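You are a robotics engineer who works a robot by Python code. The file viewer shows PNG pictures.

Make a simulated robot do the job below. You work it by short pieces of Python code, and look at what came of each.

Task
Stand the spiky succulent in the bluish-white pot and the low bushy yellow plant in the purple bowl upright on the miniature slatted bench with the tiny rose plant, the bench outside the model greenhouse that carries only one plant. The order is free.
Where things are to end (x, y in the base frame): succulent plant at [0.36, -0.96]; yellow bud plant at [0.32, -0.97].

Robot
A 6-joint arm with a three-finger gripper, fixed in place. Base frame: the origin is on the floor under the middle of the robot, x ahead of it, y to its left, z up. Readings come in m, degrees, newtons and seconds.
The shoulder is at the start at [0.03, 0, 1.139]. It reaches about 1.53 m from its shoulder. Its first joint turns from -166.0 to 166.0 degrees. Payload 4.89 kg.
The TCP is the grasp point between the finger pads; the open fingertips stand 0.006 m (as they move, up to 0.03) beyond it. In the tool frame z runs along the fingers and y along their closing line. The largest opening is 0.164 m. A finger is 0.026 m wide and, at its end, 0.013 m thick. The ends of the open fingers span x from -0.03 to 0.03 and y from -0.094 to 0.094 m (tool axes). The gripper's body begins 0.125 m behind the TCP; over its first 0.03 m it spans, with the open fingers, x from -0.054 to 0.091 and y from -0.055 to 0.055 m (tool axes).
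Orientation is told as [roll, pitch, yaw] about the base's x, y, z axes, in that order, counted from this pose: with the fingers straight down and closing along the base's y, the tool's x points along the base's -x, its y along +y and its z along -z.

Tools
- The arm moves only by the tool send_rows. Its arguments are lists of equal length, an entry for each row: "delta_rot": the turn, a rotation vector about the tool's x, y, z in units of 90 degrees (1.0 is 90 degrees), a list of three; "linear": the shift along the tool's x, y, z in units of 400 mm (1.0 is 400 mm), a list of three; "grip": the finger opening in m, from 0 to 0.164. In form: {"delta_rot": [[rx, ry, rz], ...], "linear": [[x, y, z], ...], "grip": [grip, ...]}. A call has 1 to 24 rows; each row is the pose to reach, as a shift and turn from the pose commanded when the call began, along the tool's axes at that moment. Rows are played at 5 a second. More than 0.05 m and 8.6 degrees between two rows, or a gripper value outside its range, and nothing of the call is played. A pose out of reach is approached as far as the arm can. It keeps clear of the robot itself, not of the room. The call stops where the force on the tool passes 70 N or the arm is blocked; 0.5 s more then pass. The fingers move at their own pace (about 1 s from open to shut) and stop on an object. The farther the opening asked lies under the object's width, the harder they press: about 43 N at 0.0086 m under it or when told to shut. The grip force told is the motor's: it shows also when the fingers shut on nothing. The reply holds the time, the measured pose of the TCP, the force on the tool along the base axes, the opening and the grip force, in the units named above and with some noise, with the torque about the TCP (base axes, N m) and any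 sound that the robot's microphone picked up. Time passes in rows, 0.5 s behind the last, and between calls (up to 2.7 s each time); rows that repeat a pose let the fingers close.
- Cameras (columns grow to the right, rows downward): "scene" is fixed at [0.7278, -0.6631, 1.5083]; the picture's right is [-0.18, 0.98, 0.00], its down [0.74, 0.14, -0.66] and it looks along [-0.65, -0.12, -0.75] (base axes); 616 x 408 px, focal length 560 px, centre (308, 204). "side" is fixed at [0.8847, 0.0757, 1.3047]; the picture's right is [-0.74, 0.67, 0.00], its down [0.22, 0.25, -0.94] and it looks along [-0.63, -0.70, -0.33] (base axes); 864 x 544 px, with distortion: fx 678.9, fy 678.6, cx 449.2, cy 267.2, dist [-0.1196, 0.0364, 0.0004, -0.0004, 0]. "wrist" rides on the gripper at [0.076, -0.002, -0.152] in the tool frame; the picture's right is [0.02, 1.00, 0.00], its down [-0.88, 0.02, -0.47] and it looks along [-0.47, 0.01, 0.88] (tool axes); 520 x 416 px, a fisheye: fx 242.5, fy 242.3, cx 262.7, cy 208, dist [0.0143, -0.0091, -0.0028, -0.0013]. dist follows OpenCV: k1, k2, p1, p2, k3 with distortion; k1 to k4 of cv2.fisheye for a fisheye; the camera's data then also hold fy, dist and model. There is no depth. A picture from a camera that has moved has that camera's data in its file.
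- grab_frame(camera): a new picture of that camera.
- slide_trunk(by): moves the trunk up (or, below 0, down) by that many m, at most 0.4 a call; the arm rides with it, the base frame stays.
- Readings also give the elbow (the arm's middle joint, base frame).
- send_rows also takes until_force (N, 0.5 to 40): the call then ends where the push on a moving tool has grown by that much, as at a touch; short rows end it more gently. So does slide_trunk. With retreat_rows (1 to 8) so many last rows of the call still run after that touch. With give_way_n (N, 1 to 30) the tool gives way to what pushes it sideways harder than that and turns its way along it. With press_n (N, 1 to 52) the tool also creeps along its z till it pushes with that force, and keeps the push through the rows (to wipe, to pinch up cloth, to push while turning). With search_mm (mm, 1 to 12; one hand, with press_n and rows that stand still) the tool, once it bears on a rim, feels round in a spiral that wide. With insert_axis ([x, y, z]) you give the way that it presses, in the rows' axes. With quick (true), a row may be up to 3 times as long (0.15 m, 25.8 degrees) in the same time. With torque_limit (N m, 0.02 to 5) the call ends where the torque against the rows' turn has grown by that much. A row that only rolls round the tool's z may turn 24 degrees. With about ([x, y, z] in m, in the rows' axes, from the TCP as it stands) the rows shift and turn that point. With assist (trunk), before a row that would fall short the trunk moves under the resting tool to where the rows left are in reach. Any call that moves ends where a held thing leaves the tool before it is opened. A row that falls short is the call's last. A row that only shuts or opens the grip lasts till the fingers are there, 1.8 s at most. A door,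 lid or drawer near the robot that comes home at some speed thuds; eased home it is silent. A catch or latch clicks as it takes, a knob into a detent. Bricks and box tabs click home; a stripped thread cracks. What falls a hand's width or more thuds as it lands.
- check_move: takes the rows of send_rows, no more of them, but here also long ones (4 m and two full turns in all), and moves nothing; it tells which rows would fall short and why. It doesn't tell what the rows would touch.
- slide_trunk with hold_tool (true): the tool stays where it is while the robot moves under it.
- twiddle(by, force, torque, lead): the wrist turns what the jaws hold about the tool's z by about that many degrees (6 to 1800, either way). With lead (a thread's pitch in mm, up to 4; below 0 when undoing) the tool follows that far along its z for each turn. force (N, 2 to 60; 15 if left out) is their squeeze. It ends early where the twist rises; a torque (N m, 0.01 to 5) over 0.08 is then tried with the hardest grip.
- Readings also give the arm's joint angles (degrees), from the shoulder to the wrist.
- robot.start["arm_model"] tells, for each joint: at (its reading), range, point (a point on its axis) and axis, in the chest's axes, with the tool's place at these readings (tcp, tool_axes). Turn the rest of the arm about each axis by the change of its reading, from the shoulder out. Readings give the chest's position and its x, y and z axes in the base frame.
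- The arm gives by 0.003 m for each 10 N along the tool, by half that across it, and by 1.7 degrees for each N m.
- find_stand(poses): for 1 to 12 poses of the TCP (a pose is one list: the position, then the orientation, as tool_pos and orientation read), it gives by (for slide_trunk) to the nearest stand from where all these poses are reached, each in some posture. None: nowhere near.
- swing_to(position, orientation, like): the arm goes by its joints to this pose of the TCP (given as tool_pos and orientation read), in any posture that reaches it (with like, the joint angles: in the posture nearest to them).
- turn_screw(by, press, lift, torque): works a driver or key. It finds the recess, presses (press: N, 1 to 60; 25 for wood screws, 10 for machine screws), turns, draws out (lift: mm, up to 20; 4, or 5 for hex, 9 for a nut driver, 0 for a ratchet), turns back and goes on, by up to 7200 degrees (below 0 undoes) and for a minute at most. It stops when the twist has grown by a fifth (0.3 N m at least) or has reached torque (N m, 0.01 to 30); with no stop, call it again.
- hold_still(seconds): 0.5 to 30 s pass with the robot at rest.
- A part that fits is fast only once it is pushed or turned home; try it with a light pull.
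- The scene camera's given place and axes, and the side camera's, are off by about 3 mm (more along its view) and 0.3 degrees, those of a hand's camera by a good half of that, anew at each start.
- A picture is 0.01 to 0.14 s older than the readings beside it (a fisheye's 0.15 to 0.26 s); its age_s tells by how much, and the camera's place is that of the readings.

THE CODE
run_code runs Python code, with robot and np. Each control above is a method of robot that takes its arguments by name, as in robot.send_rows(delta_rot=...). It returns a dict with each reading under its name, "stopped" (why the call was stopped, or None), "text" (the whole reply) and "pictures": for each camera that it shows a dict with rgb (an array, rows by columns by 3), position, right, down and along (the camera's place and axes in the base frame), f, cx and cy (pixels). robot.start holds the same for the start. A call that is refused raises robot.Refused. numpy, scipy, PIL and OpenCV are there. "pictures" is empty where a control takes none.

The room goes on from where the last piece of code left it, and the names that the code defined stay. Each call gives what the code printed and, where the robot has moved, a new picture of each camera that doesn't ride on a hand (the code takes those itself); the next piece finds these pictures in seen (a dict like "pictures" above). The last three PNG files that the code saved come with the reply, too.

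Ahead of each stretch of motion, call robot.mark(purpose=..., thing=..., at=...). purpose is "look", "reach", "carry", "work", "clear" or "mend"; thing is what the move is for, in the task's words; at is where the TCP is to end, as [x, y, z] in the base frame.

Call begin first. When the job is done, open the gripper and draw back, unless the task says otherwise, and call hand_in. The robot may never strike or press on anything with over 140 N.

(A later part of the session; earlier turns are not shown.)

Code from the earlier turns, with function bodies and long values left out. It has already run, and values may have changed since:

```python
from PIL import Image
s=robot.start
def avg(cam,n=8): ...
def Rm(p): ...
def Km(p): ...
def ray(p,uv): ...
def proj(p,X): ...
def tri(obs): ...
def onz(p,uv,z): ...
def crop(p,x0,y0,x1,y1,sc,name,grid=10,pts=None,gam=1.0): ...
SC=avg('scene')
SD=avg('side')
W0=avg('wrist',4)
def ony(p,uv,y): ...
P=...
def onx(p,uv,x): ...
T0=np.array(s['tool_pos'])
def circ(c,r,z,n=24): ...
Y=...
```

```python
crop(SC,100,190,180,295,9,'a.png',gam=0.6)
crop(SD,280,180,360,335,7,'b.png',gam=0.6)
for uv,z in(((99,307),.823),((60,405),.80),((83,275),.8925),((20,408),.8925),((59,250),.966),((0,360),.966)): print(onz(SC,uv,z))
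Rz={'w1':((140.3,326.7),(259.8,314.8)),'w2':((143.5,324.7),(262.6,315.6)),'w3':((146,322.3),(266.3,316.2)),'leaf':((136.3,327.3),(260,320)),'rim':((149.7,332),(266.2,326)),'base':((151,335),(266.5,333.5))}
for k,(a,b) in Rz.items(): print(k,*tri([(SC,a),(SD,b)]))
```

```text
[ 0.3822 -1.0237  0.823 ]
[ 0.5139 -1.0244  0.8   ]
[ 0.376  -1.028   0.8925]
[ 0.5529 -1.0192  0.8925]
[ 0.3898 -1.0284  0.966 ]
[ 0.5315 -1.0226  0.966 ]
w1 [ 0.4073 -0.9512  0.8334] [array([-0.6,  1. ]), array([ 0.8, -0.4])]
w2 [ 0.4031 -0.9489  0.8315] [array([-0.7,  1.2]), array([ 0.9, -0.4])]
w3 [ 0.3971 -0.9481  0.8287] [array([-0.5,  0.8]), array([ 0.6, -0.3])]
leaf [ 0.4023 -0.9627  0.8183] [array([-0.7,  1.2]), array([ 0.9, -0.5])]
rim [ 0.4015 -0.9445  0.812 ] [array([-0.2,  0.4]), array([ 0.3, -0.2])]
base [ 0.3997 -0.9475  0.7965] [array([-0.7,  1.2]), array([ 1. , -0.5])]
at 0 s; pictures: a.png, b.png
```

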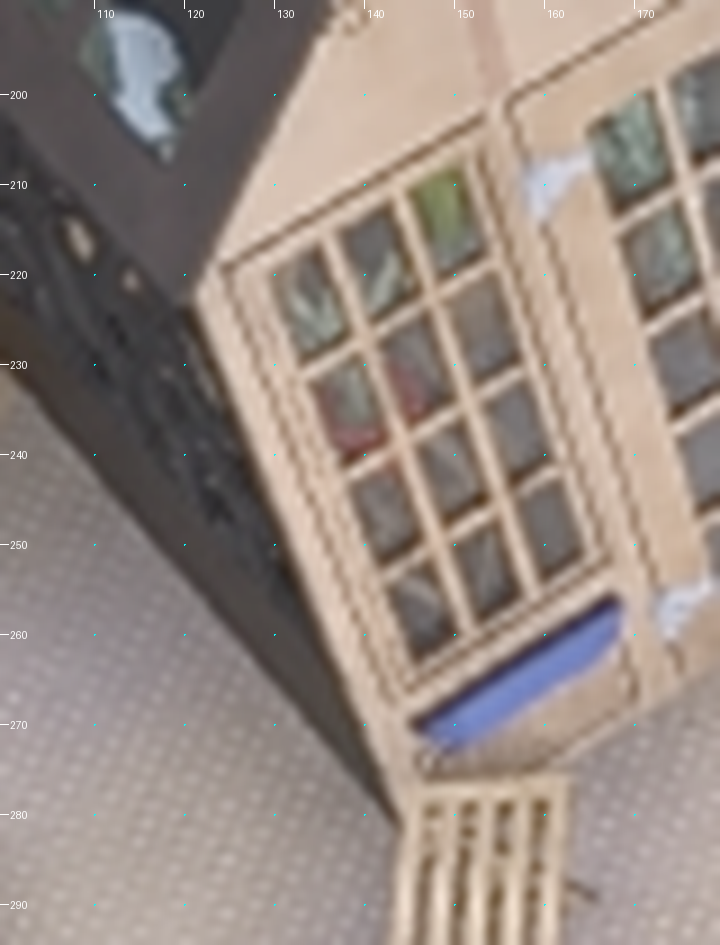

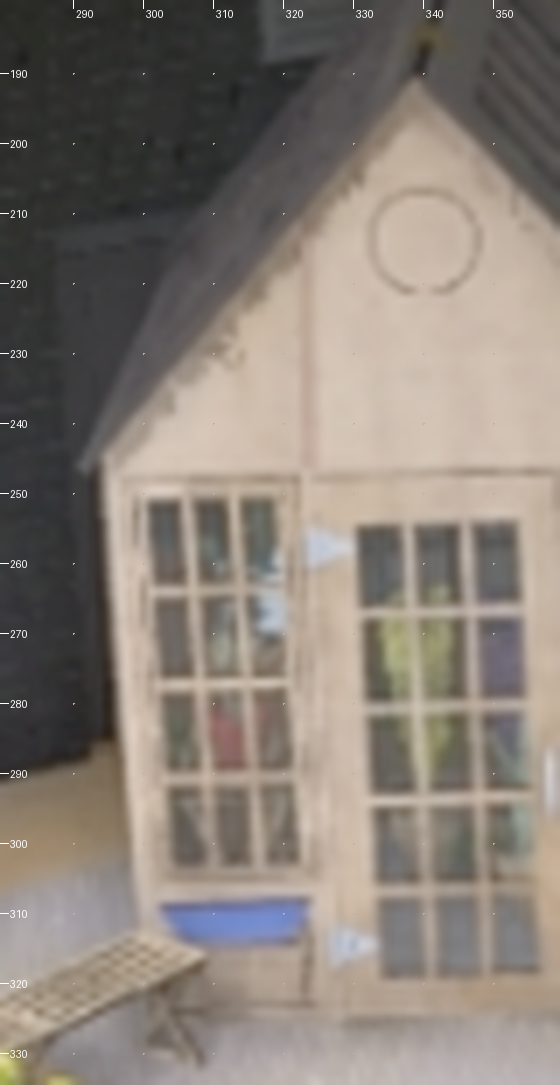

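```python
from scipy.spatial.transform import Rotation as Rot, Slerp
for k,(a,b) in {'eave':((118.5,224),(291,246.3)),'walltop':((121.3,221.5),(294,245)),'frameTL':((124,219.3),(296.3,247.8)),'frameTR':((153.6,202.2),(322,247.6)),'frameBL':((144.3,266.5),(301,306)),'apex':((161,134),(339,191))}.items(): print(k,*tri([(SC,a),(SD,b)]))
R0=np.diag([-1.,1,-1])
def Rtool(phi,tilt,side=0):
    # phi: azimuth of the tool's x; tilt: body leans toward +x tool; side: body leans toward +y tool
    return Rot.from_euler('z',phi-180,degrees=True).as_matrix()@R0@Rot.from_euler('y',-tilt,degrees=True).as_matrix()@Rot.from_euler('x',side,degrees=True).as_matrix()
def rpy(R): return Rot.from_matrix(R@R0.T).as_euler('xyz',degrees=True)
def fromrpy(o): return Rot.from_euler('xyz',o,degrees=True).as_matrix()@R0
print(Rtool(0,10),Rtool(0,0,10))
def boxpts(lo,hi,st=0.004):
    g=[np.linspace(l,h,max(2,int(np.ceil((h-l)/st))+1)) for l,h in zip(lo,hi)]
    G=np.stack(np.meshgrid(*g,indexing='ij'),-1).reshape(-1,3)
    m=(np.isclose(G,lo)|np.isclose(G,hi)).any(1); return G[m]
def hand(w):
    h=w/2; e=0.03
    return {'thumb':np.vstack([boxpts((-.013,-h-.013,e-.03),(.013,-h,e),.003),boxpts((-.013,-h-.019,e-.064),(.013,-h,e-.026)),boxpts((-.016,-h-.025,e-.082),(.016,-h,e-.063)),boxpts((-.013,-.048,-.125),(.013,-h-.003,e-.08))]),
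    'two':np.vstack([boxpts((-.03,h,e-.03),(.03,h+.013,e),.003),boxpts((-.03,h,e-.064),(.03,h+.019,e-.026)),boxpts((-.033,h,e-.082),(.033,h+.025,e-.063)),boxpts((-.03,h+.003,-.125),(.03,.048,e-.08))]),
    'body':np.vstack([boxpts((-.054,-.055,-.21),(.054,.055,-.125)),boxpts((-.072,-.03,-.19),(-.054,.03,-.135)),boxpts((.054,-.025,-.19),(.095,.025,-.13))]),
    'wrist':boxpts((-.045,-.045,-.345),(.045,.045,-.21),.01)}
nn=np.array([.615,.789,0]);nn/=np.linalg.norm(nn);tt=np.array([nn[1],-nn[0],0]);GC=np.array([.2345,-.9450,0])
for k in ([.306,-.9914,0],[.1661,-.8915,0],[.2604,-.9613,0],[.298,-1.003,0]): print((k-GC)@nn,(k-GC)@tt)
def d_gh(X):
    n=(X-GC)@nn-0.002; t=np.abs((X-GC)@tt); z=X[:,2]
    roof=((z-1.03)+t*1.06)/np.hypot(1,1.06)
    hw=np.where(z>0.92,0.096,0.09)
    q=np.maximum(roof,t-hw)
    return np.where((n>0)&(q>0),np.hypot(n,q),np.maximum(n,q))
def d_box(X,lo,hi):
    q=np.maximum(np.array(lo)-X,X-np.array(hi)); return np.linalg.norm(np.maximum(q,0),axis=1)+np.minimum(q.max(1),0)
def d_cub(X): return np.minimum.reduce([d_box(X,(.35,-1.4,.76),(.8,-1.052,1.18)),d_box(X,(.372,-1.4,.76),(.8,-1.018,.975)),d_box(X,(.41,-1.4,.76),(.8,-1.018,1.05)),d_box(X,(-.7,-1.4,1.26),(1,-.96,1.29))])
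BC=np.array([.3604,-.9630,.796]); ba=np.array([np.cos(np.radians(15.7)),np.sin(np.radians(15.7)),0]); bn=np.array([-ba[1],ba[0],0])
def clear(tip,R,w):
    T=tip-0.03*R[:,2]; o={}
    for k,Pp in hand(w).items():
        X=T+Pp@R.T; o[k]=(round(d_gh(X).min()*1000),round(d_cub(X).min()*1000))
    return o
for phi in(30,40,50,60,70,80):
    for tilt in(10,13,16):
        tip=BC-0.040*ba+[0,0,0.001+0.03*np.sin(np.radians(tilt))]
        print(phi,tilt,clear(tip,Rtool(phi,tilt),0.044))
for phi,tilt in((16,0),(16,4),(16,8),(25,4),(196,-12),(196,-16)):
    print('succ',phi,tilt,clear(BC+0.002*ba+[0,0,0.001+0.03*abs(np.sin(np.radians(tilt)))],Rtool(phi,tilt),0.04))
```

```text
eave [ 0.3125 -0.9962  0.9279] [array([-0.2,  0.3]), array([ 0.2, -0.1])]
walltop [ 0.3085 -0.993   0.93  ] [array([ 0.1, -0.1]), array([-0.1,  0. ])]
frameTL [ 0.3016 -0.9947  0.9237] [array([-0.6,  1. ]), array([ 0.7, -0.5])]
frameTR [ 0.2638 -0.9671  0.9223] [array([-0.4,  0.8]), array([ 0.6, -0.4])]
frameBL [ 0.3001 -0.9941  0.8079] [array([-1. ,  1.9]), array([ 1.4, -0.8])]
apex [ 0.2357 -0.9441  1.0284] [array([-0.2,  0.3]), array([ 0.2, -0.2])]
[[ 0.9848  0.     -0.1736]
 [ 0.     -1.     -0.    ]
 [-0.1736  0.     -0.9848]] [[ 1.      0.     -0.    ]
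 [ 0.     -0.9848  0.1736]
 [ 0.     -0.1736 -0.9848]]
0.007360155173934753 0.08491783155389451
0.00014544575884604808 -0.08683771557066222
0.003066656350432116 0.030448244921971433
-0.006706998755859087 0.08573952511933396
30 10 {'thumb': (25, 85), 'two': (6, 15), 'body': (0, 8), 'wrist': (61, 37)}
30 13 {'thumb': (26, 85), 'two': (6, 15), 'body': (9, 8), 'wrist': (73, 37)}
30 16 {'thumb': (26, 85), 'two': (6, 15), 'body': (18, 8), 'wrist': (85, 37)}
40 10 {'thumb': (21, 88), 'two': (12, 18), 'body': (-1, 11), 'wrist': (55, 42)}
40 13 {'thumb': (21, 88), 'two': (12, 18), 'body': (4, 11), 'wrist': (66, 45)}
40 16 {'thumb': (21, 88), 'two': (12, 18), 'body': (14, 11), 'wrist': (77, 46)}
50 10 {'thumb': (17, 89), 'two': (18, 19), 'body': (3, 12), 'wrist': (50, 47)}
50 13 {'thumb': (17, 89), 'two': (18, 19), 'body': (6, 12), 'wrist': (59, 51)}
50 16 {'thumb': (17, 89), 'two': (18, 19), 'body': (11, 12), 'wrist': (69, 51)}
60 10 {'thumb': (11, 87), 'two': (23, 17), 'body': (-5, 10), 'wrist': (47, 53)}
60 13 {'thumb': (12, 87), 'two': (23, 18), 'body': (4, 10), 'wrist': (53, 54)}
60 16 {'thumb': (12, 87), 'two': (23, 18), 'body': (12, 11), 'wrist': (61, 56)}
70 10 {'thumb': (6, 85), 'two': (28, 15), 'body': (-13, 7), 'wrist': (46, 54)}
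70 13 {'thumb': (6, 85), 'two': (28, 16), 'body': (-5, 10), 'wrist': (49, 57)}
70 16 {'thumb': (6, 85), 'two': (28, 18), 'body': (3, 17), 'wrist': (54, 63)}
80 10 {'thumb': (1, 82), 'two': (33, 17), 'body': (-12, 9), 'wrist': (44, 56)}
80 13 {'thumb': (1, 82), 'two': (33, 20), 'body': (-10, 17), 'wrist': (46, 63)}
80 16 {'thumb': (2, 82), 'two': (33, 21), 'body': (-5, 26), 'wrist': (48, 71)}
succ 16 0 {'thumb': (62, 76), 'two': (30, 8), 'body': (6, 1), 'wrist': (66, 22)}
succ 16 4 {'thumb': (64, 76), 'two': (34, 8), 'body': (19, 1), 'wrist': (83, 22)}
succ 16 8 {'thumb': (64, 76), 'two': (34, 8), 'body': (33, 1), 'wrist': (99, 22)}
succ 25 4 {'thumb': (60, 74), 'two': (37, 6), 'body': (18, 0), 'wrist': (77, 26)}
succ 196 -12 {'thumb': (51, 10), 'two': (51, 76), 'body': (25, 1), 'wrist': (115, 22)}
succ 196 -16 {'thumb': (51, 12), 'two': (51, 76), 'body': (39, 1), 'wrist': (131, 22)}
at 0 s; pictures: none, as the robot has not moved
```

```python
def edges(lo,hi,n=12):
    out=[]
    for ax in range(3):
        o=[i for i in range(3) if i!=ax]
        for a in(lo,hi):
            for b in(lo,hi):
                Pp=np.zeros((n,3));Pp[:,ax]=np.linspace(lo[ax],hi[ax],n);Pp[:,o[0]]=a[o[0]];Pp[:,o[1]]=b[o[1]];out.append(Pp)
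    return np.vstack(out)
E=np.vstack([edges((-.036,-.055,-.2),(.036,.055,-.132)),edges((-.054,-.018,-.175),(-.036,.018,-.138),5)])
crop(SD,585,60,700,170,8,'a.png',gam=.6,pts=proj(SD,T0+E@R0.T))
```

```text
at 0 s; pictures: a.png
```

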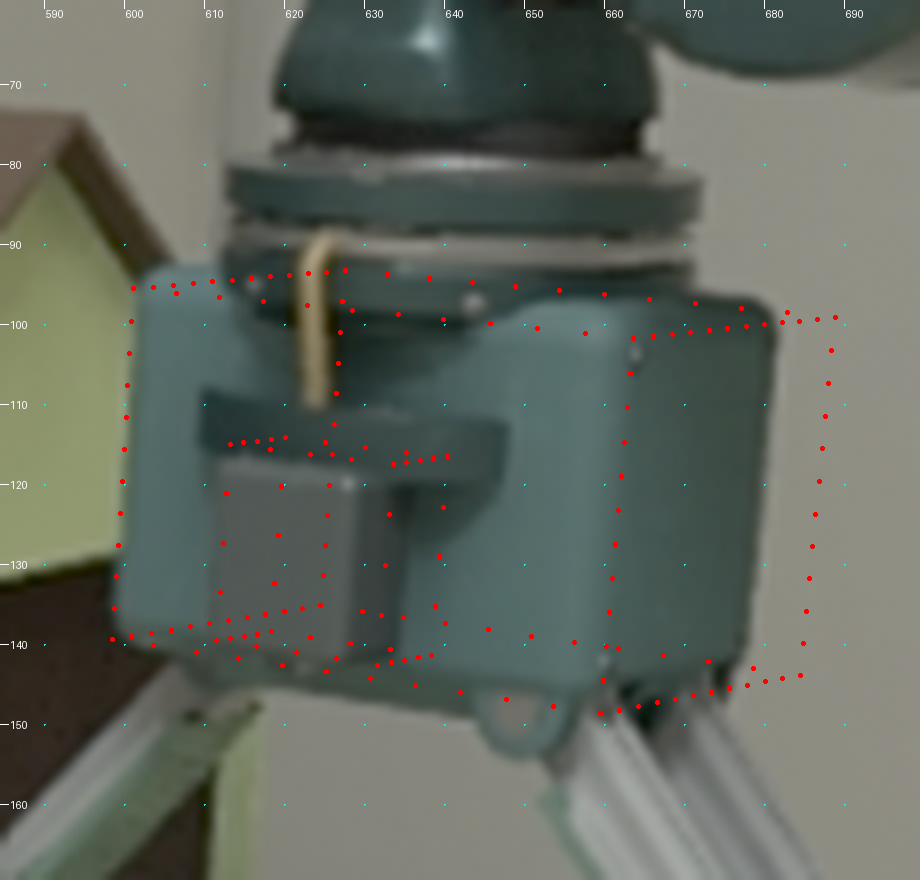

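```python
_hand=hand
def hand(w):
    H=_hand(w)
    H['body']=np.vstack([boxpts((-.037,-.055,-.205),(.037,.055,-.130)),boxpts((-.037,-.047,-.13),(.037,.047,-.123)),boxpts((-.055,-.02,-.187),(-.036,.02,-.135)),boxpts((.036,-.025,-.19),(.093,.025,-.13)),boxpts((-.04,-.04,-.23),(.04,.04,-.2))])
    return H
def d_cub(X): return np.minimum.reduce([d_box(X,(.352,-1.4,.76),(.8,-1.053,1.18)),d_box(X,(.374,-1.4,.76),(.8,-1.022,.975)),d_box(X,(.41,-1.4,.76),(.8,-1.022,1.05)),d_box(X,(-.7,-1.4,1.26),(1,-.96,1.29))])
for phi in(30,40,50,60):
    for tilt,side in((6,0),(6,-3),(8,-2),(10,0),(12,0)):
        tip=BC-0.040*ba+[0,0,0.001+0.03*np.sin(np.radians(tilt))]
        print(phi,tilt,side,clear(tip,Rtool(phi,tilt,side),0.044))
for phi,tilt,side in((16,0,0),(16,2,-3),(16,4,-3),(196,-10,3)):
    print('succ',phi,tilt,side,clear(BC+0.002*ba+[0,0,0.001+0.03*abs(np.sin(np.radians(tilt)))],Rtool(phi,tilt,side),0.04))
cmd={'p':T0.copy(),'R':R0.copy(),'g':0.164}
def torows(poses):
    p0,Rc=cmd['p'],cmd['R']
    return dict(delta_rot=[(Rot.from_matrix(Rc.T@R).as_rotvec(degrees=True)/90).tolist() for p,R,g in poses],
                linear=[(Rc.T@(p-p0)/0.4).tolist() for p,R,g in poses],grip=[float(g) for p,R,g in poses])
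def path(p1,R1=None,g1=None,via=None,n=None,vmax=0.04,wmax=7.5):
    p0,Ra,g0=cmd['p'],cmd['R'],cmd['g']; p1=np.array(p1,float)
    R1=Ra if R1 is None else R1; g1=g0 if g1 is None else g1
    ctrl=[p0]+[np.array(v,float) for v in (via or [])]+[p1]
    def bez(u):
        c=list(ctrl)
        while len(c)>1: c=[a+(b-a)*u for a,b in zip(c,c[1:])]
        return c[0]
    sl=Slerp([0,1],Rot.from_matrix([Ra,R1])); ang=Rot.from_matrix(Ra.T@R1).magnitude()*180/np.pi
    for N in ([n] if n else range(2,25)):
        x=np.linspace(0,1,N+1); u=0.35*x+0.65*(3*x**2-2*x**3)
        pts=np.array([bez(v) for v in u])
        if np.linalg.norm(np.diff(pts,axis=0),axis=1).max()<=vmax and np.diff(u).max()*ang<=wmax: break
    return [(pts[i],sl(min(1,u[i])).as_matrix(),g0+(g1-g0)*min(1,u[i])) for i in range(1,N+1)]
def play(poses,**kw):
    r=robot.send_rows(**torows(poses),**kw)
    cmd['p'],cmd['R'],cmd['g']=poses[-1][0].copy(),poses[-1][1].copy(),poses[-1][2]
    if r['stopped']: cmd['p']=np.array(r['tool_pos']);cmd['R']=fromrpy(r['orientation'])
    print(r['text']); print('cmd',cmd['p'],rpy(cmd['R'])); 
    global last; last=r
    return r
YC=np.array([.3936,-.9042,.7635]); SU=np.array([.324,-.7434,.764])
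Rg=Rtool(135,9)
test=[(YC+[0,0,.12],Rg,.05),(YC+[0,0,.036],Rg,.05),(BC-.04*ba+[0,0,.05],Rtool(45,9),.05),(SU+[0,0,.1],Rtool(16,3),.05),(SU+[0,0,.033],Rtool(16,3),.05),(BC+[0,0,.033],Rtool(16,3,-3),.05)]
print(robot.check_move(**torows(test))['text'])
```

```text
30 6 0 {'thumb': (25, 90), 'two': (6, 20), 'body': (1, 13), 'wrist': (46, 39)}
30 6 -3 {'thumb': (25, 90), 'two': (4, 24), 'body': (0, 21), 'wrist': (41, 51)}
30 8 -2 {'thumb': (25, 90), 'two': (6, 23), 'body': (7, 18), 'wrist': (51, 47)}
30 10 0 {'thumb': (25, 90), 'two': (6, 20), 'body': (13, 13), 'wrist': (61, 40)}
30 12 0 {'thumb': (25, 90), 'two': (6, 20), 'body': (20, 13), 'wrist': (69, 41)}
40 6 0 {'thumb': (21, 92), 'two': (12, 22), 'body': (2, 15), 'wrist': (42, 36)}
40 6 -3 {'thumb': (21, 92), 'two': (9, 27), 'body': (-2, 24), 'wrist': (34, 48)}
40 8 -2 {'thumb': (21, 92), 'two': (11, 25), 'body': (3, 21), 'wrist': (44, 47)}
40 10 0 {'thumb': (21, 92), 'two': (12, 22), 'body': (11, 15), 'wrist': (55, 43)}
40 12 0 {'thumb': (21, 92), 'two': (12, 22), 'body': (17, 15), 'wrist': (62, 48)}
50 6 0 {'thumb': (17, 93), 'two': (18, 23), 'body': (6, 16), 'wrist': (41, 36)}
50 6 -3 {'thumb': (17, 93), 'two': (14, 27), 'body': (-1, 24), 'wrist': (30, 47)}
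50 8 -2 {'thumb': (17, 93), 'two': (16, 26), 'body': (3, 22), 'wrist': (38, 48)}
50 10 0 {'thumb': (17, 93), 'two': (18, 23), 'body': (10, 16), 'wrist': (50, 48)}
50 12 0 {'thumb': (17, 93), 'two': (18, 23), 'body': (15, 16), 'wrist': (56, 54)}
60 6 0 {'thumb': (11, 91), 'two': (23, 21), 'body': (2, 14), 'wrist': (42, 40)}
60 6 -3 {'thumb': (11, 91), 'two': (19, 26), 'body': (0, 23), 'wrist': (31, 48)}
60 8 -2 {'thumb': (11, 91), 'two': (21, 24), 'body': (6, 20), 'wrist': (36, 52)}
60 10 0 {'thumb': (11, 91), 'two': (23, 21), 'body': (13, 16), 'wrist': (47, 54)}
60 12 0 {'thumb': (12, 91), 'two': (23, 21), 'body': (15, 19), 'wrist': (51, 56)}
succ 16 0 0 {'thumb': (62, 80), 'two': (30, 12), 'body': (21, 5), 'wrist': (66, 26)}
succ 16 2 -3 {'thumb': (64, 80), 'two': (33, 17), 'body': (27, 14), 'wrist': (74, 38)}
succ 16 4 -3 {'thumb': (64, 80), 'two': (34, 17), 'body': (34, 14), 'wrist': (82, 38)}
succ 196 -10 3 {'thumb': (51, 18), 'two': (51, 80), 'body': (20, 14), 'wrist': (107, 38)}
every row is in reach
at 0 s; pictures: scene, side
```

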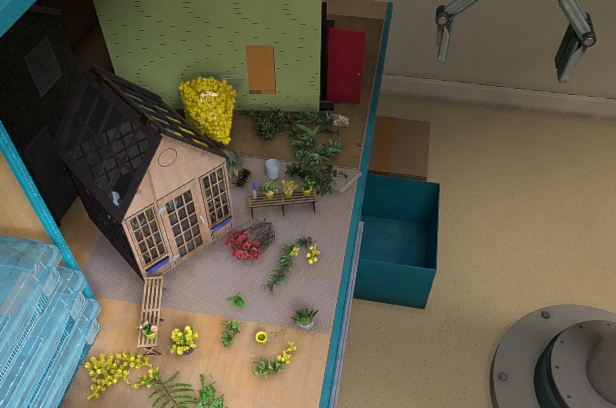

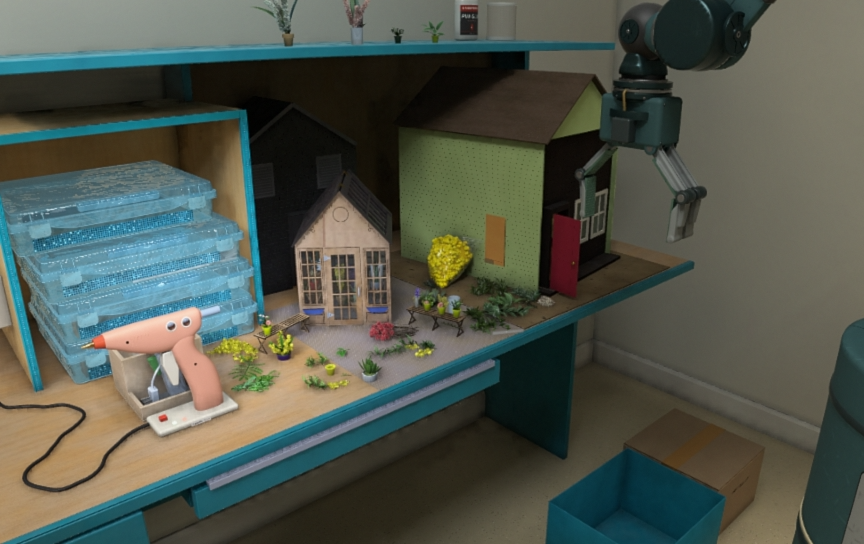

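```python
Rg=Rtool(135,11)
robot.mark(purpose='reach',thing='yellow plant in the purple bowl',at=[0.389,-0.899,0.80])
play(path([.352,-.848,.89],Rg,0.06,via=[[.2,-.68,.97]],vmax=0.045))
W1=avg('wrist',6); S1=avg('scene',4); D1=avg('side',4); r1=last
crop(W1,0,0,520,416,2,'a.png',grid=20,gam=.7)
```

```text
time: 4.1
tool_pos: [0.3516, -0.8496, 0.8895]
orientation: [-0.1, -11.0, -45.0]
wrist_force: [-0.7, -0.1, 0.8]
torque: [-0.02, -0.01, -0.01]
width: 0.0597
finger_force: 0.1
joint angles: [70.8, 41.0, 0.0, 137.8, 4.9, 80.2, -26.4]
elbow: [0.1618, -0.3656, 1.5866]
joints allow a turn about the tool's z of: [190.0, -140.0]
trunk travel left (down, up): [-0.186, 0.204]
chest position: [0.0016, -0.0004, 1.1403]
chest axes: [[1.0, 0.0, 0.0], [0.0, 1.0, 0.0], [0.0, 0.0, 1.0]]
cmd [ 0.352 -0.848  0.89 ] [  0. -11. -45.]
at 4 s; pictures: scene, side, a.png
```

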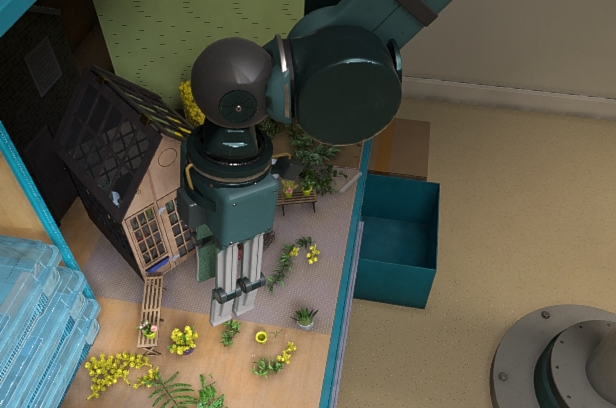

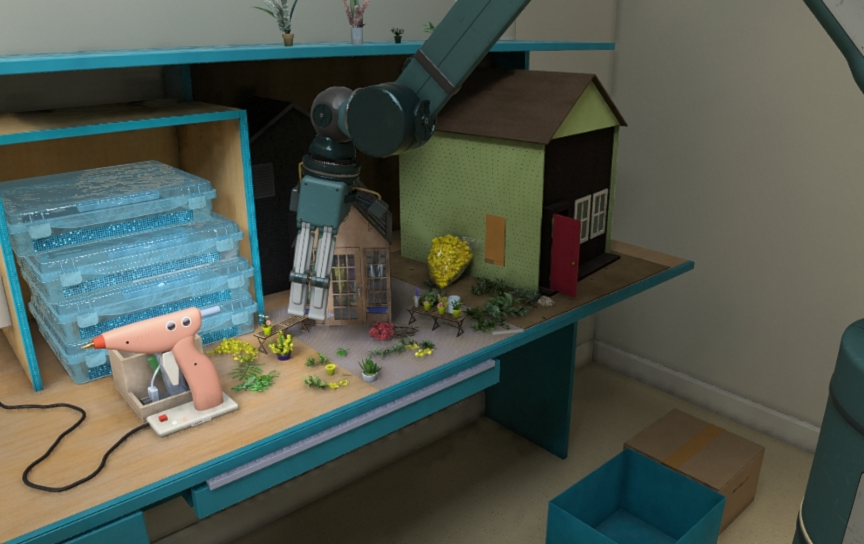

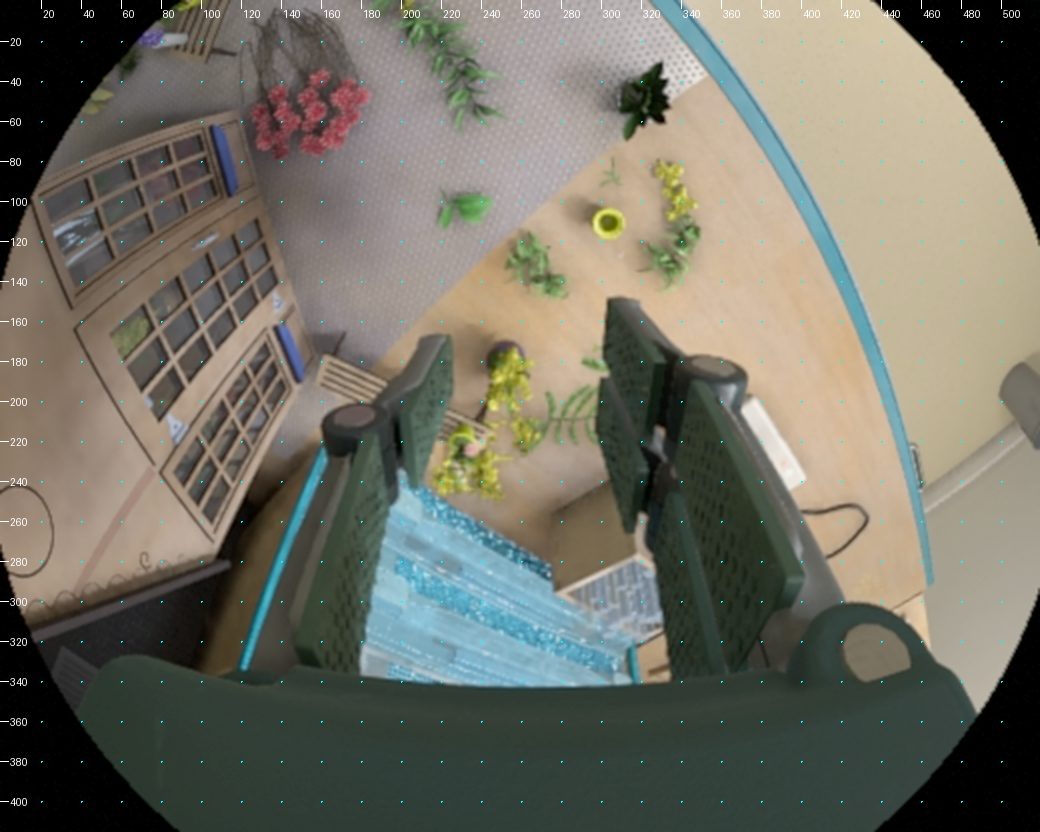

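```python
def tipspts(r,w=None,e=0.03):
    h=(r['width'] if w is None else w)/2
    L=[(x,y,e) for x in(-.013,.013) for y in(-h,-h-.013)]+[(x,y,e) for x in(-.03,-.004,.004,.03) for y in(h,h+.013)]
    return np.array(r['tool_pos'])+np.array(L)@fromrpy(r['orientation']).T
corn=np.array([[0.4196,-0.9607,0.796],[0.4114,-0.9344,0.796],[0.3019,-0.9656,0.796],[0.3087,-0.9915,0.796]])
M=np.vstack([corn,circ(YC,.012,.7755,12),circ(SU,.0125,.775,12),[[0.3635,-0.7991,0.7776],[0.4,-0.9381,0.8217],[0.3125,-0.9962,0.9279]],tipspts(r1)])
crop(W1,150,140,330,270,7,'a.png',gam=.7,pts=proj(W1,M))
crop(W1,280,20,360,130,9,'b.png',gam=.5,pts=proj(W1,M))
crop(S1,190,270,280,345,8,'c1.png',gam=.7,pts=proj(S1,M));crop(D1,265,265,355,340,8,'c2.png',gam=.7,pts=proj(D1,M))
def join(names,out):
    ims=[Image.open(n) for n in names]; im=Image.new('RGB',(sum(i.width for i in ims),max(i.height for i in ims)));x=0
    for i in ims: im.paste(i,(x,0));x+=i.width
    im.save(out)
    import os
    for n in names: os.remove(n)
join(['c1.png','c2.png'],'c.png')
```

```text
at 4 s; pictures: a.png, b.png, c.png
```

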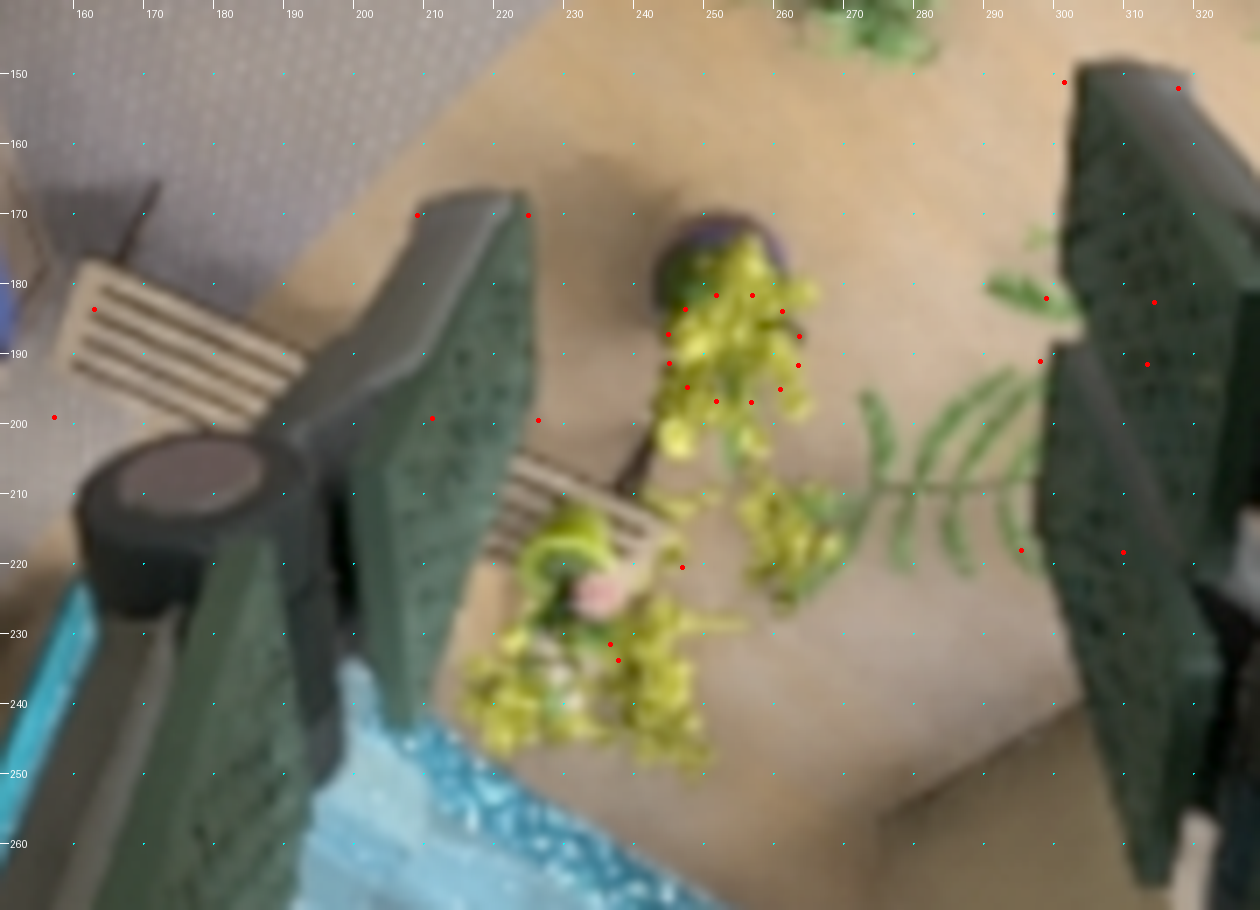

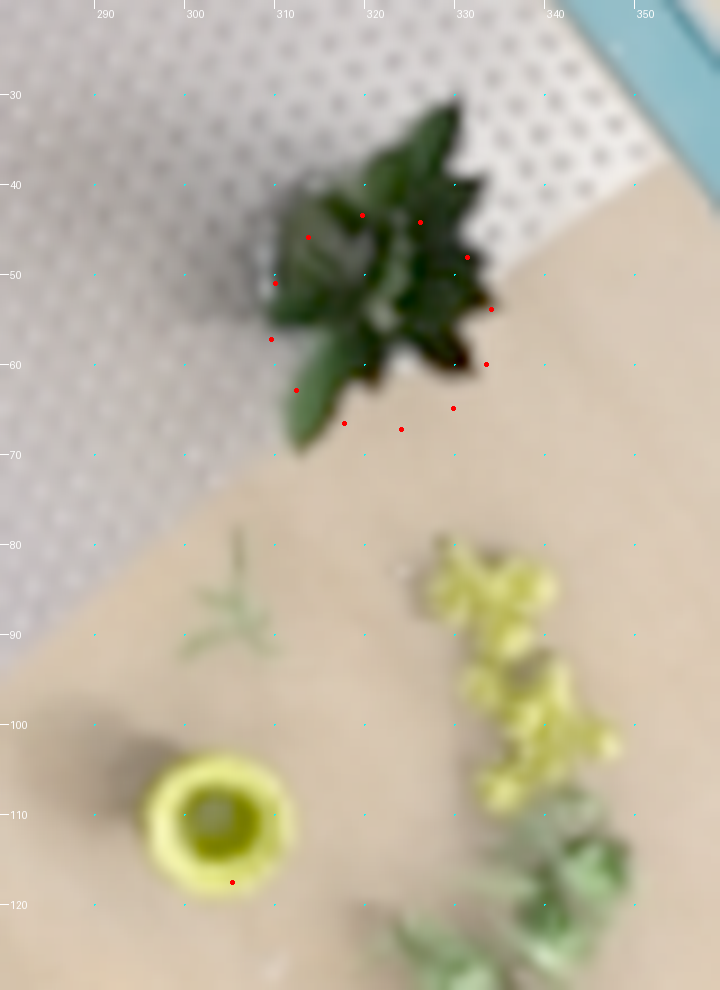

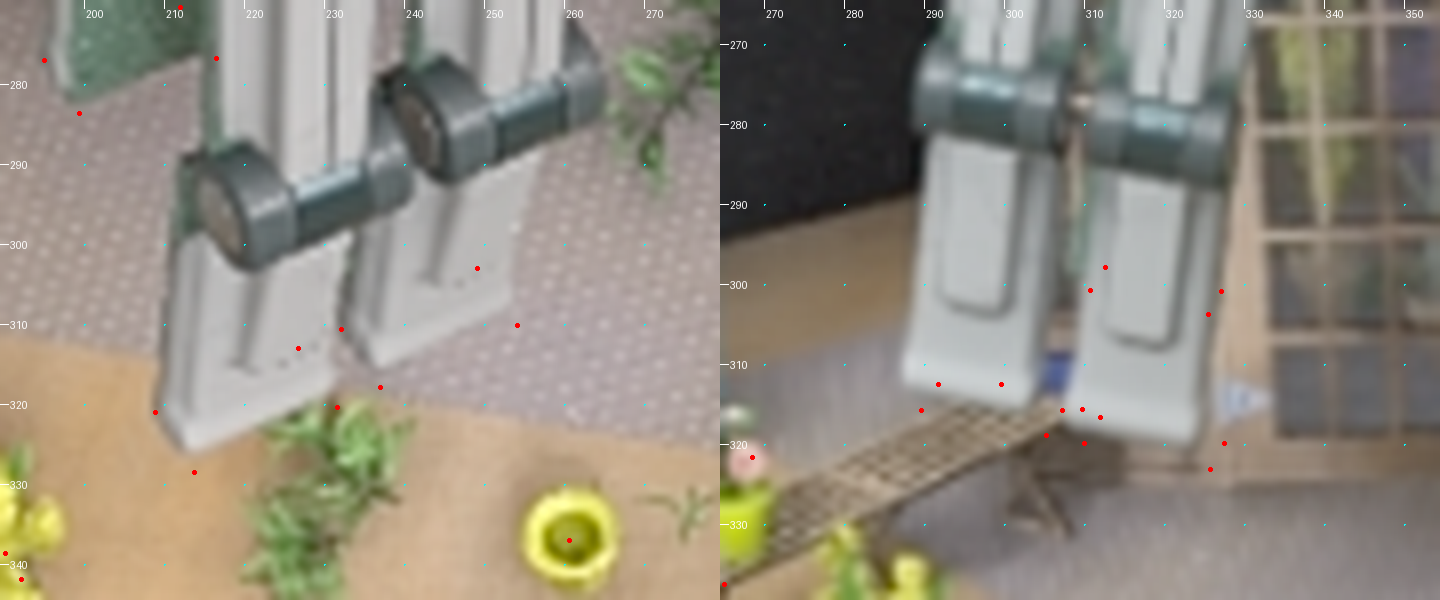

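```python
crop(W1,60,120,200,300,6,'a.png',gam=.6)
crop(SC,105,190,195,300,8,'c1.png',gam=.7);crop(SD,280,230,345,340,8,'c2.png',gam=.7);join(['c1.png','c2.png'],'c.png')
```

```text
at 4 s; pictures: a.png, c.png
```

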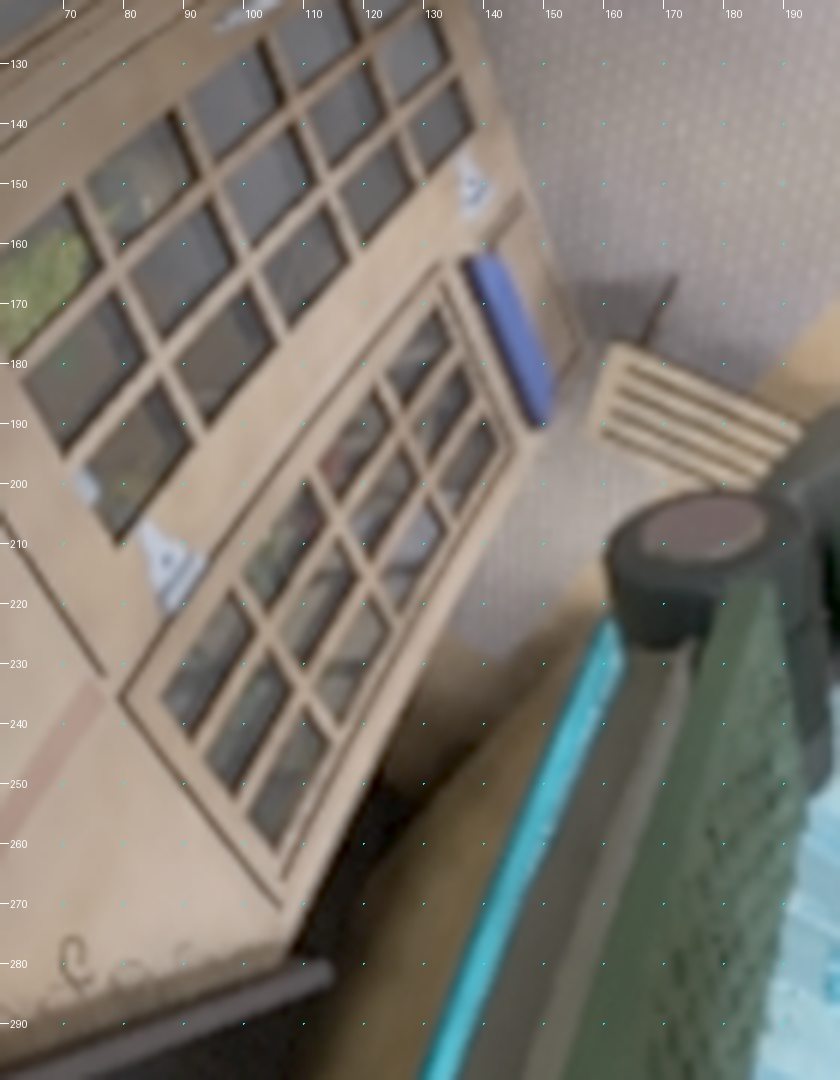

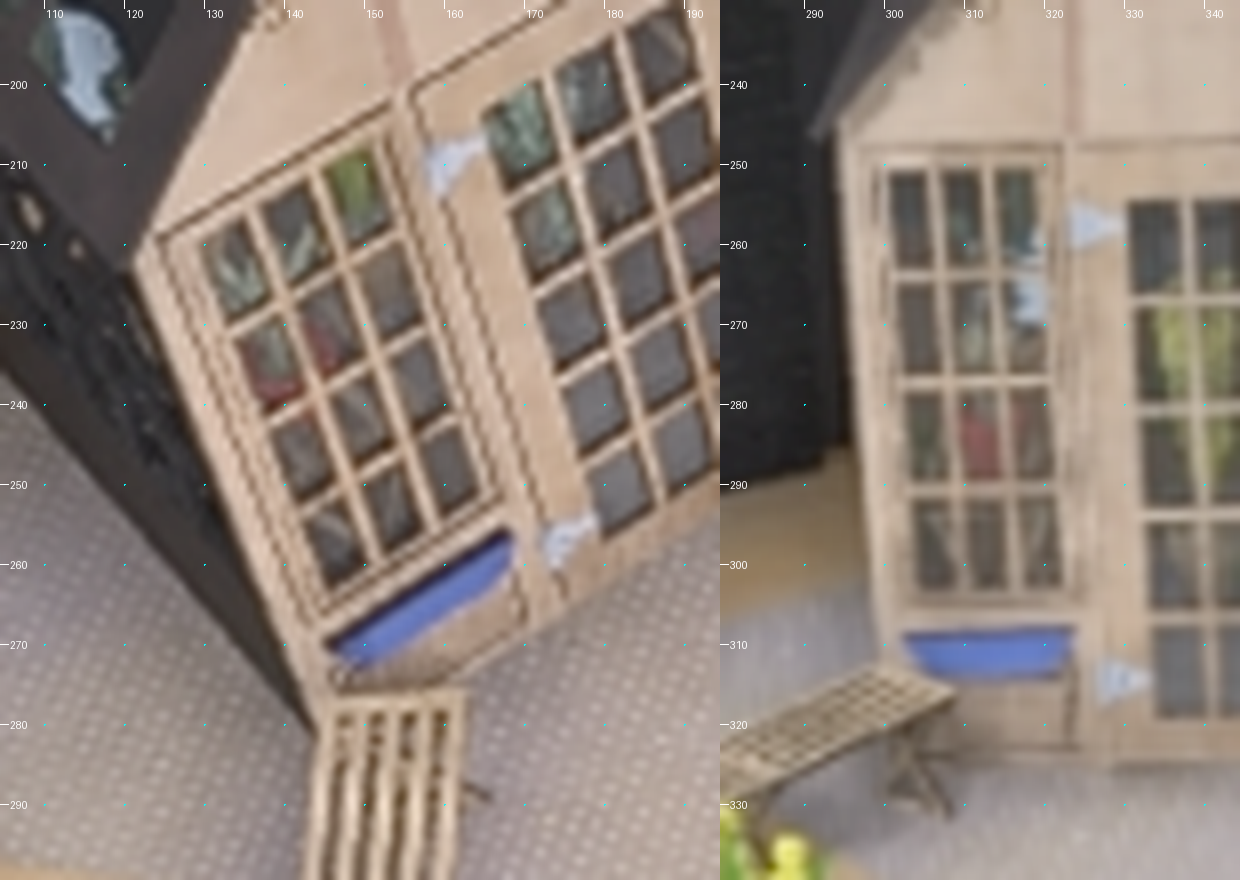

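```python
from scipy.optimize import least_squares
views={'SC':('scene',SC),'SD':('side',SD),'W1':('wrist',W1),'W0':('wrist',W0)}
OBS={'bNB':{'SC':(136.6,346.9),'SD':(253.2,334.5)},
'bNF':{'SC':(156.5,345.2),'SD':(264.7,337.7),'W1':(245.7,214.3)},
'bFF':{'SC':(162.8,275.7),'SD':(309.2,315.8),'W1':(161.3,176.3)},
'bFB':{'SC':(145,276.5),'SD':(298.8,312.6),'W1':(156.3,192.3)},
'footF':{'SC':(166,289.2),'SD':(308.6,331.6),'W1':(172.2,165.3)},
'footN':{'SC':(160.3,353.3),'SD':(266.8,353.3)},
'rose':{'SC':(153.4,327.7),'SD':(267.7,322.1),'W1':(234.8,224.5)},
'ypot':{'SC':(260.9,336.2),'SD':(330.1,366.2),'W1':(303.8,111.3)},
'eave':{'SC':(118.5,224),'SD':(291,246.3),'W1':(114.8,281.3)},
'fTL':{'SC':(124,219.3),'SD':(296.3,247.8),'W1':(106.3,270.7)},
'fTR':{'SC':(153.6,202.2),'SD':(322,247.6),'W1':(79.5,235.5)},
'h1':{'SC':(160.3,210),'SD':(325.6,257.6),'W1':(87.3,212.8)},
'h2':{'SC':(174.9,257.3),'SD':(329.3,314.4),'W1':(138.3,150.8)},
'x1':{'SC':(139.5,225.8),'SD':(306.7,263.8),'W1':(109,233.6)},
'x2':{'SC':(147.5,221.6),'SD':(313.5,263.7),'W1':(103.5,224.3)},
'x3':{'SC':(147.3,249.7),'SD':(308.8,290.3),'W1':(130.6,199.8)},
'x4':{'SC':(175.6,210.3),'SD':(338.3,267),'W1':(86,180.3)},
'x5':{'SC':(184.1,243.6),'SD':(340,293.5),'W1':(124.8,138.3)},
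'apex':{'SC':(161,134),'SD':(339,191)},
'box3':{'SC':(59,250),'SD':(242,231)},'box1':{'SC':(99,307),'SD':(256,304)},'box2':{'SC':(83,275),'SD':(253,268)},
'wTR':{'SC':(225,158),'SD':(389,243)},
}
h1=r1['width']/2; h0=.1635/2
# gripper points: (reading, tool xyz, uses fitted tip length, view, uv)
G=[(r1,(x,h1+.012,-.001),1,v,uv) for x,a,b in((-.03,(212.8,325.7),(287.3,312.3)),(-.004,(231.2,318),(303.5,315.5)),(.004,(236.5,315.2),(307.7,316.6)),(.03,(253.3,307.3),(323.8,320))) for v,uv in(('SC',a),('SD',b))]
G+=[(r1,(-.013,-h1,0),1,'SC',(198.7,282.5)),(r1,(-.03,h1,0),1,'SC',(208.5,320)),(r1,(.013,-h1,0),1,'W1',(224.7,166.6)),(r1,(.03,h1,0),1,'W1',(303.3,148.5)),(r1,(-.004,h1,0),1,'W1',(300.3,188.2)),(r1,(-.03,h1,0),1,'W1',(297.3,215))]
G+=[(s,(-.013,-h0-.006,.006),0,'SC',(441,62.5)),(s,(-.013,-h0-.006,.006),0,'SD',(581.8,217)),(s,(-.03,h0+.006,.006),0,'SC',(562.5,82)),(s,(-.03,h0+.006,.006),0,'SD',(670,242))]
def adj(p,x):
    q=dict(p);R=Rm(p);q['position']=np.array(p['position'])+R.T@x[:3]
    R2=Rot.from_rotvec(x[3:]).as_matrix()@R; q['right'],q['down'],q['along']=R2; return q
ci={'scene':0,'side':1,'wrist':2}
def BA():
    global CAL,PT,ETIP
    names=list(OBS); wv=[k for k,(c,p) in views.items() if c=='wrist']
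    X0=np.array([tri([(views[v][1],uv) for v,uv in OBS[n].items()])[0] for n in names])
    def res(x,pr=False):
        V={k:adj(p,x[6*ci[c]:6*ci[c]+6]) for k,(c,p) in views.items()}
        e=x[18];X=x[19:19+3*len(names)].reshape(-1,3);dw=x[19+3*len(names):].reshape(-1,6);r=[]
        V2=dict(V)
        for k,d in zip(wv,dw): V2[k]=adj(V[k],d); r+=list(d/np.array([.0004]*3+[.001]*3))
        for n,Xi in zip(names,X):
            for v,uv in OBS[n].items():
                d=proj(V2[v],Xi)[0]-uv; r+=list(d/.5)
                if pr and np.abs(d).max()>.9: print(n,v,d)
        for rr,L,ue,v,uv in G:
            d=proj(V[v],np.array(rr['tool_pos'])+fromrpy(rr['orientation'])@(np.array(L)+[0,0,e*ue]))[0]-uv; r+=list(d/(.8 if ue else 1.2))
            if pr and np.abs(d).max()>.9: print(L,v,d)
        for i,k in enumerate((1,1,.6)): r+=list(x[6*i:6*i+6]/(k*np.array([.003,.003,.005,.0052,.0052,.0052])))
        r.append((e-.0293)/.001); return np.array(r)
    o=least_squares(res,np.r_[np.zeros(18),.029,X0.ravel(),np.zeros(6*len(wv))],loss='soft_l1',f_scale=2,x_scale=.001)
    res(o.x,True); CAL=o.x[:18].reshape(3,6);ETIP=o.x[18];PT=dict(zip(names,o.x[19:19+3*len(names)].reshape(-1,3)))
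    print(CAL,ETIP,o.cost)
    for n in names: print(n,PT[n])
def cal(p,c): return adj(p,CAL[ci[c]])
BA()
```

```text
x5 SC [ 0.39   -1.0409]
x5 SD [ 0.6648 12.2352]
x5 W1 [0.149  1.5618]
box1 SD [-1.4707  0.4455]
(0.013, -0.02985, 0) W1 [1.1759 0.2454]
(-0.013, -0.08775000000000001, 0.006) SC [ 1.1217 -0.4694]
(-0.03, 0.08775000000000001, 0.006) SD [-1.2001  0.0193]
[[-0.0007  0.0019 -0.0003 -0.001  -0.0022 -0.0009]
 [-0.0002 -0.0006 -0.0025  0.0028 -0.0039  0.0028]
 [-0.0009  0.0025  0.001   0.0023 -0.0002  0.0021]] 0.028710398275255067 74.46418721841394
bNB [ 0.4161 -0.9619  0.7894]
bNF [ 0.4085 -0.9352  0.7903]
bFF [ 0.2971 -0.9671  0.7898]
bFB [ 0.3047 -0.9924  0.7907]
footF [ 0.3015 -0.9665  0.7585]
footN [ 0.4054 -0.9378  0.7577]
rose [ 0.3965 -0.9392  0.816 ]
ypot [ 0.3605 -0.7991  0.7722]
eave [ 0.3082 -0.9981  0.9217]
fTL [ 0.2965 -0.9967  0.9173]
fTR [ 0.2599 -0.9678  0.9176]
h1 [ 0.255  -0.9642  0.8966]
h2 [ 0.2553 -0.9639  0.7818]
x1 [ 0.2815 -0.988   0.8854]
x2 [ 0.2722 -0.9795  0.8858]
x3 [ 0.2824 -0.9879  0.8314]
x4 [ 0.2375 -0.9509  0.8787]
x5 [ 0.2366 -0.9511  0.7986]
apex [ 0.2312 -0.9455  1.0236]
box3 [ 0.3867 -1.031   0.9601]
box1 [ 0.3785 -1.0255  0.8169]
box2 [ 0.3728 -1.0303  0.8863]
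wTR [ 0.1612 -0.8919  0.923 ]
at 4 s; pictures: none, as the robot has not moved
```

```python
OBS['x5']['SD']=(340.6,306.6)
BA()
cS,cD,cW=cal(SC,'scene'),cal(SD,'side'),cal(W1,'wrist')
print('succ rim',tri([(cS,(304.3,319.2)),(cD,(369.2,372.2))]))
print('succ bottom',tri([(cS,(304.6,323.3)),(cD,(369.4,378.6))]))
YC=tri([(cS,(185.7,347.8)),(cD,(283.6,357.5))])[0];print(YC)
SU=tri([(cS,(304.3,319.2)),(cD,(369.2,372.2))])[0]
YP={k:tri([(cS,a),(cD,b)])[0] for k,(a,b) in Y.items()}
zt=.758
M=np.vstack([circ(YC,.012,zt+.012,16),circ(YC,.0105,zt,16),circ(SU,.0125,SU[2],16),circ(SU,.0105,zt,16),list(YP.values())])
crop(cW,230,160,280,215,10,'c1.png',gam=.7,pts=proj(cW,M));crop(cS,160,315,205,365,10,'c2.png',gam=.7,pts=proj(cS,M));crop(cD,260,320,305,370,10,'c3.png',gam=.7,pts=proj(cD,M));join(['c1.png','c2.png','c3.png'],'a.png')
crop(cW,295,25,345,75,10,'c1.png',gam=.5,pts=proj(cW,M));crop(cS,280,295,325,345,10,'c2.png',gam=.7,pts=proj(cS,M));crop(cD,345,345,390,395,10,'c3.png',gam=.7,pts=proj(cD,M));join(['c1.png','c2.png','c3.png'],'b.png')
```

```text
box1 SD [-1.5026  0.448 ]
(0.013, -0.02985, 0) W1 [1.1883 0.297 ]
(-0.013, -0.08775000000000001, 0.006) SC [ 1.184  -0.4462]
(-0.03, 0.08775000000000001, 0.006) SD [-1.1804  0.047 ]
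[[-0.0005  0.0016 -0.0004 -0.0007 -0.0019 -0.0008]
 [-0.0001 -0.0005 -0.0025  0.0027 -0.0039  0.003 ]
 [-0.0009  0.0025  0.0009  0.0022  0.0001  0.0017]] 0.028752007725550924 24.311029696229532
bNB [ 0.4161 -0.962   0.7893]
bNF [ 0.4085 -0.9353  0.7902]
bFF [ 0.297  -0.9672  0.7896]
bFB [ 0.3046 -0.9925  0.7905]
footF [ 0.3014 -0.9666  0.7583]
footN [ 0.4054 -0.9379  0.7576]
rose [ 0.3965 -0.9393  0.8158]
ypot [ 0.3605 -0.7991  0.7722]
eave [ 0.3081 -0.9983  0.9216]
fTL [ 0.2964 -0.9969  0.9171]
fTR [ 0.2598 -0.968   0.9174]
h1 [ 0.2548 -0.9644  0.8964]
h2 [ 0.2552 -0.964   0.7815]
x1 [ 0.2814 -0.9882  0.8853]
x2 [ 0.272  -0.9797  0.8856]
x3 [ 0.2823 -0.9881  0.8312]
x4 [ 0.2373 -0.9511  0.8784]
x5 [ 0.235  -0.9528  0.7945]
apex [ 0.2312 -0.9456  1.0236]
box3 [ 0.3866 -1.0312  0.96  ]
box1 [ 0.3785 -1.0257  0.8168]
box2 [ 0.3728 -1.0304  0.8862]
wTR [ 0.1612 -0.892   0.9229]
succ rim (array([ 0.3206, -0.7428,  0.7696]), [array([-0.,  0.]), array([ 0., -0.])])
succ bottom (array([ 0.321 , -0.7423,  0.758 ]), [array([-0. ,  0.1]), array([ 0.1, -0. ])])
[ 0.3901 -0.9048  0.7569]
at 4 s; pictures: a.png, b.png
```

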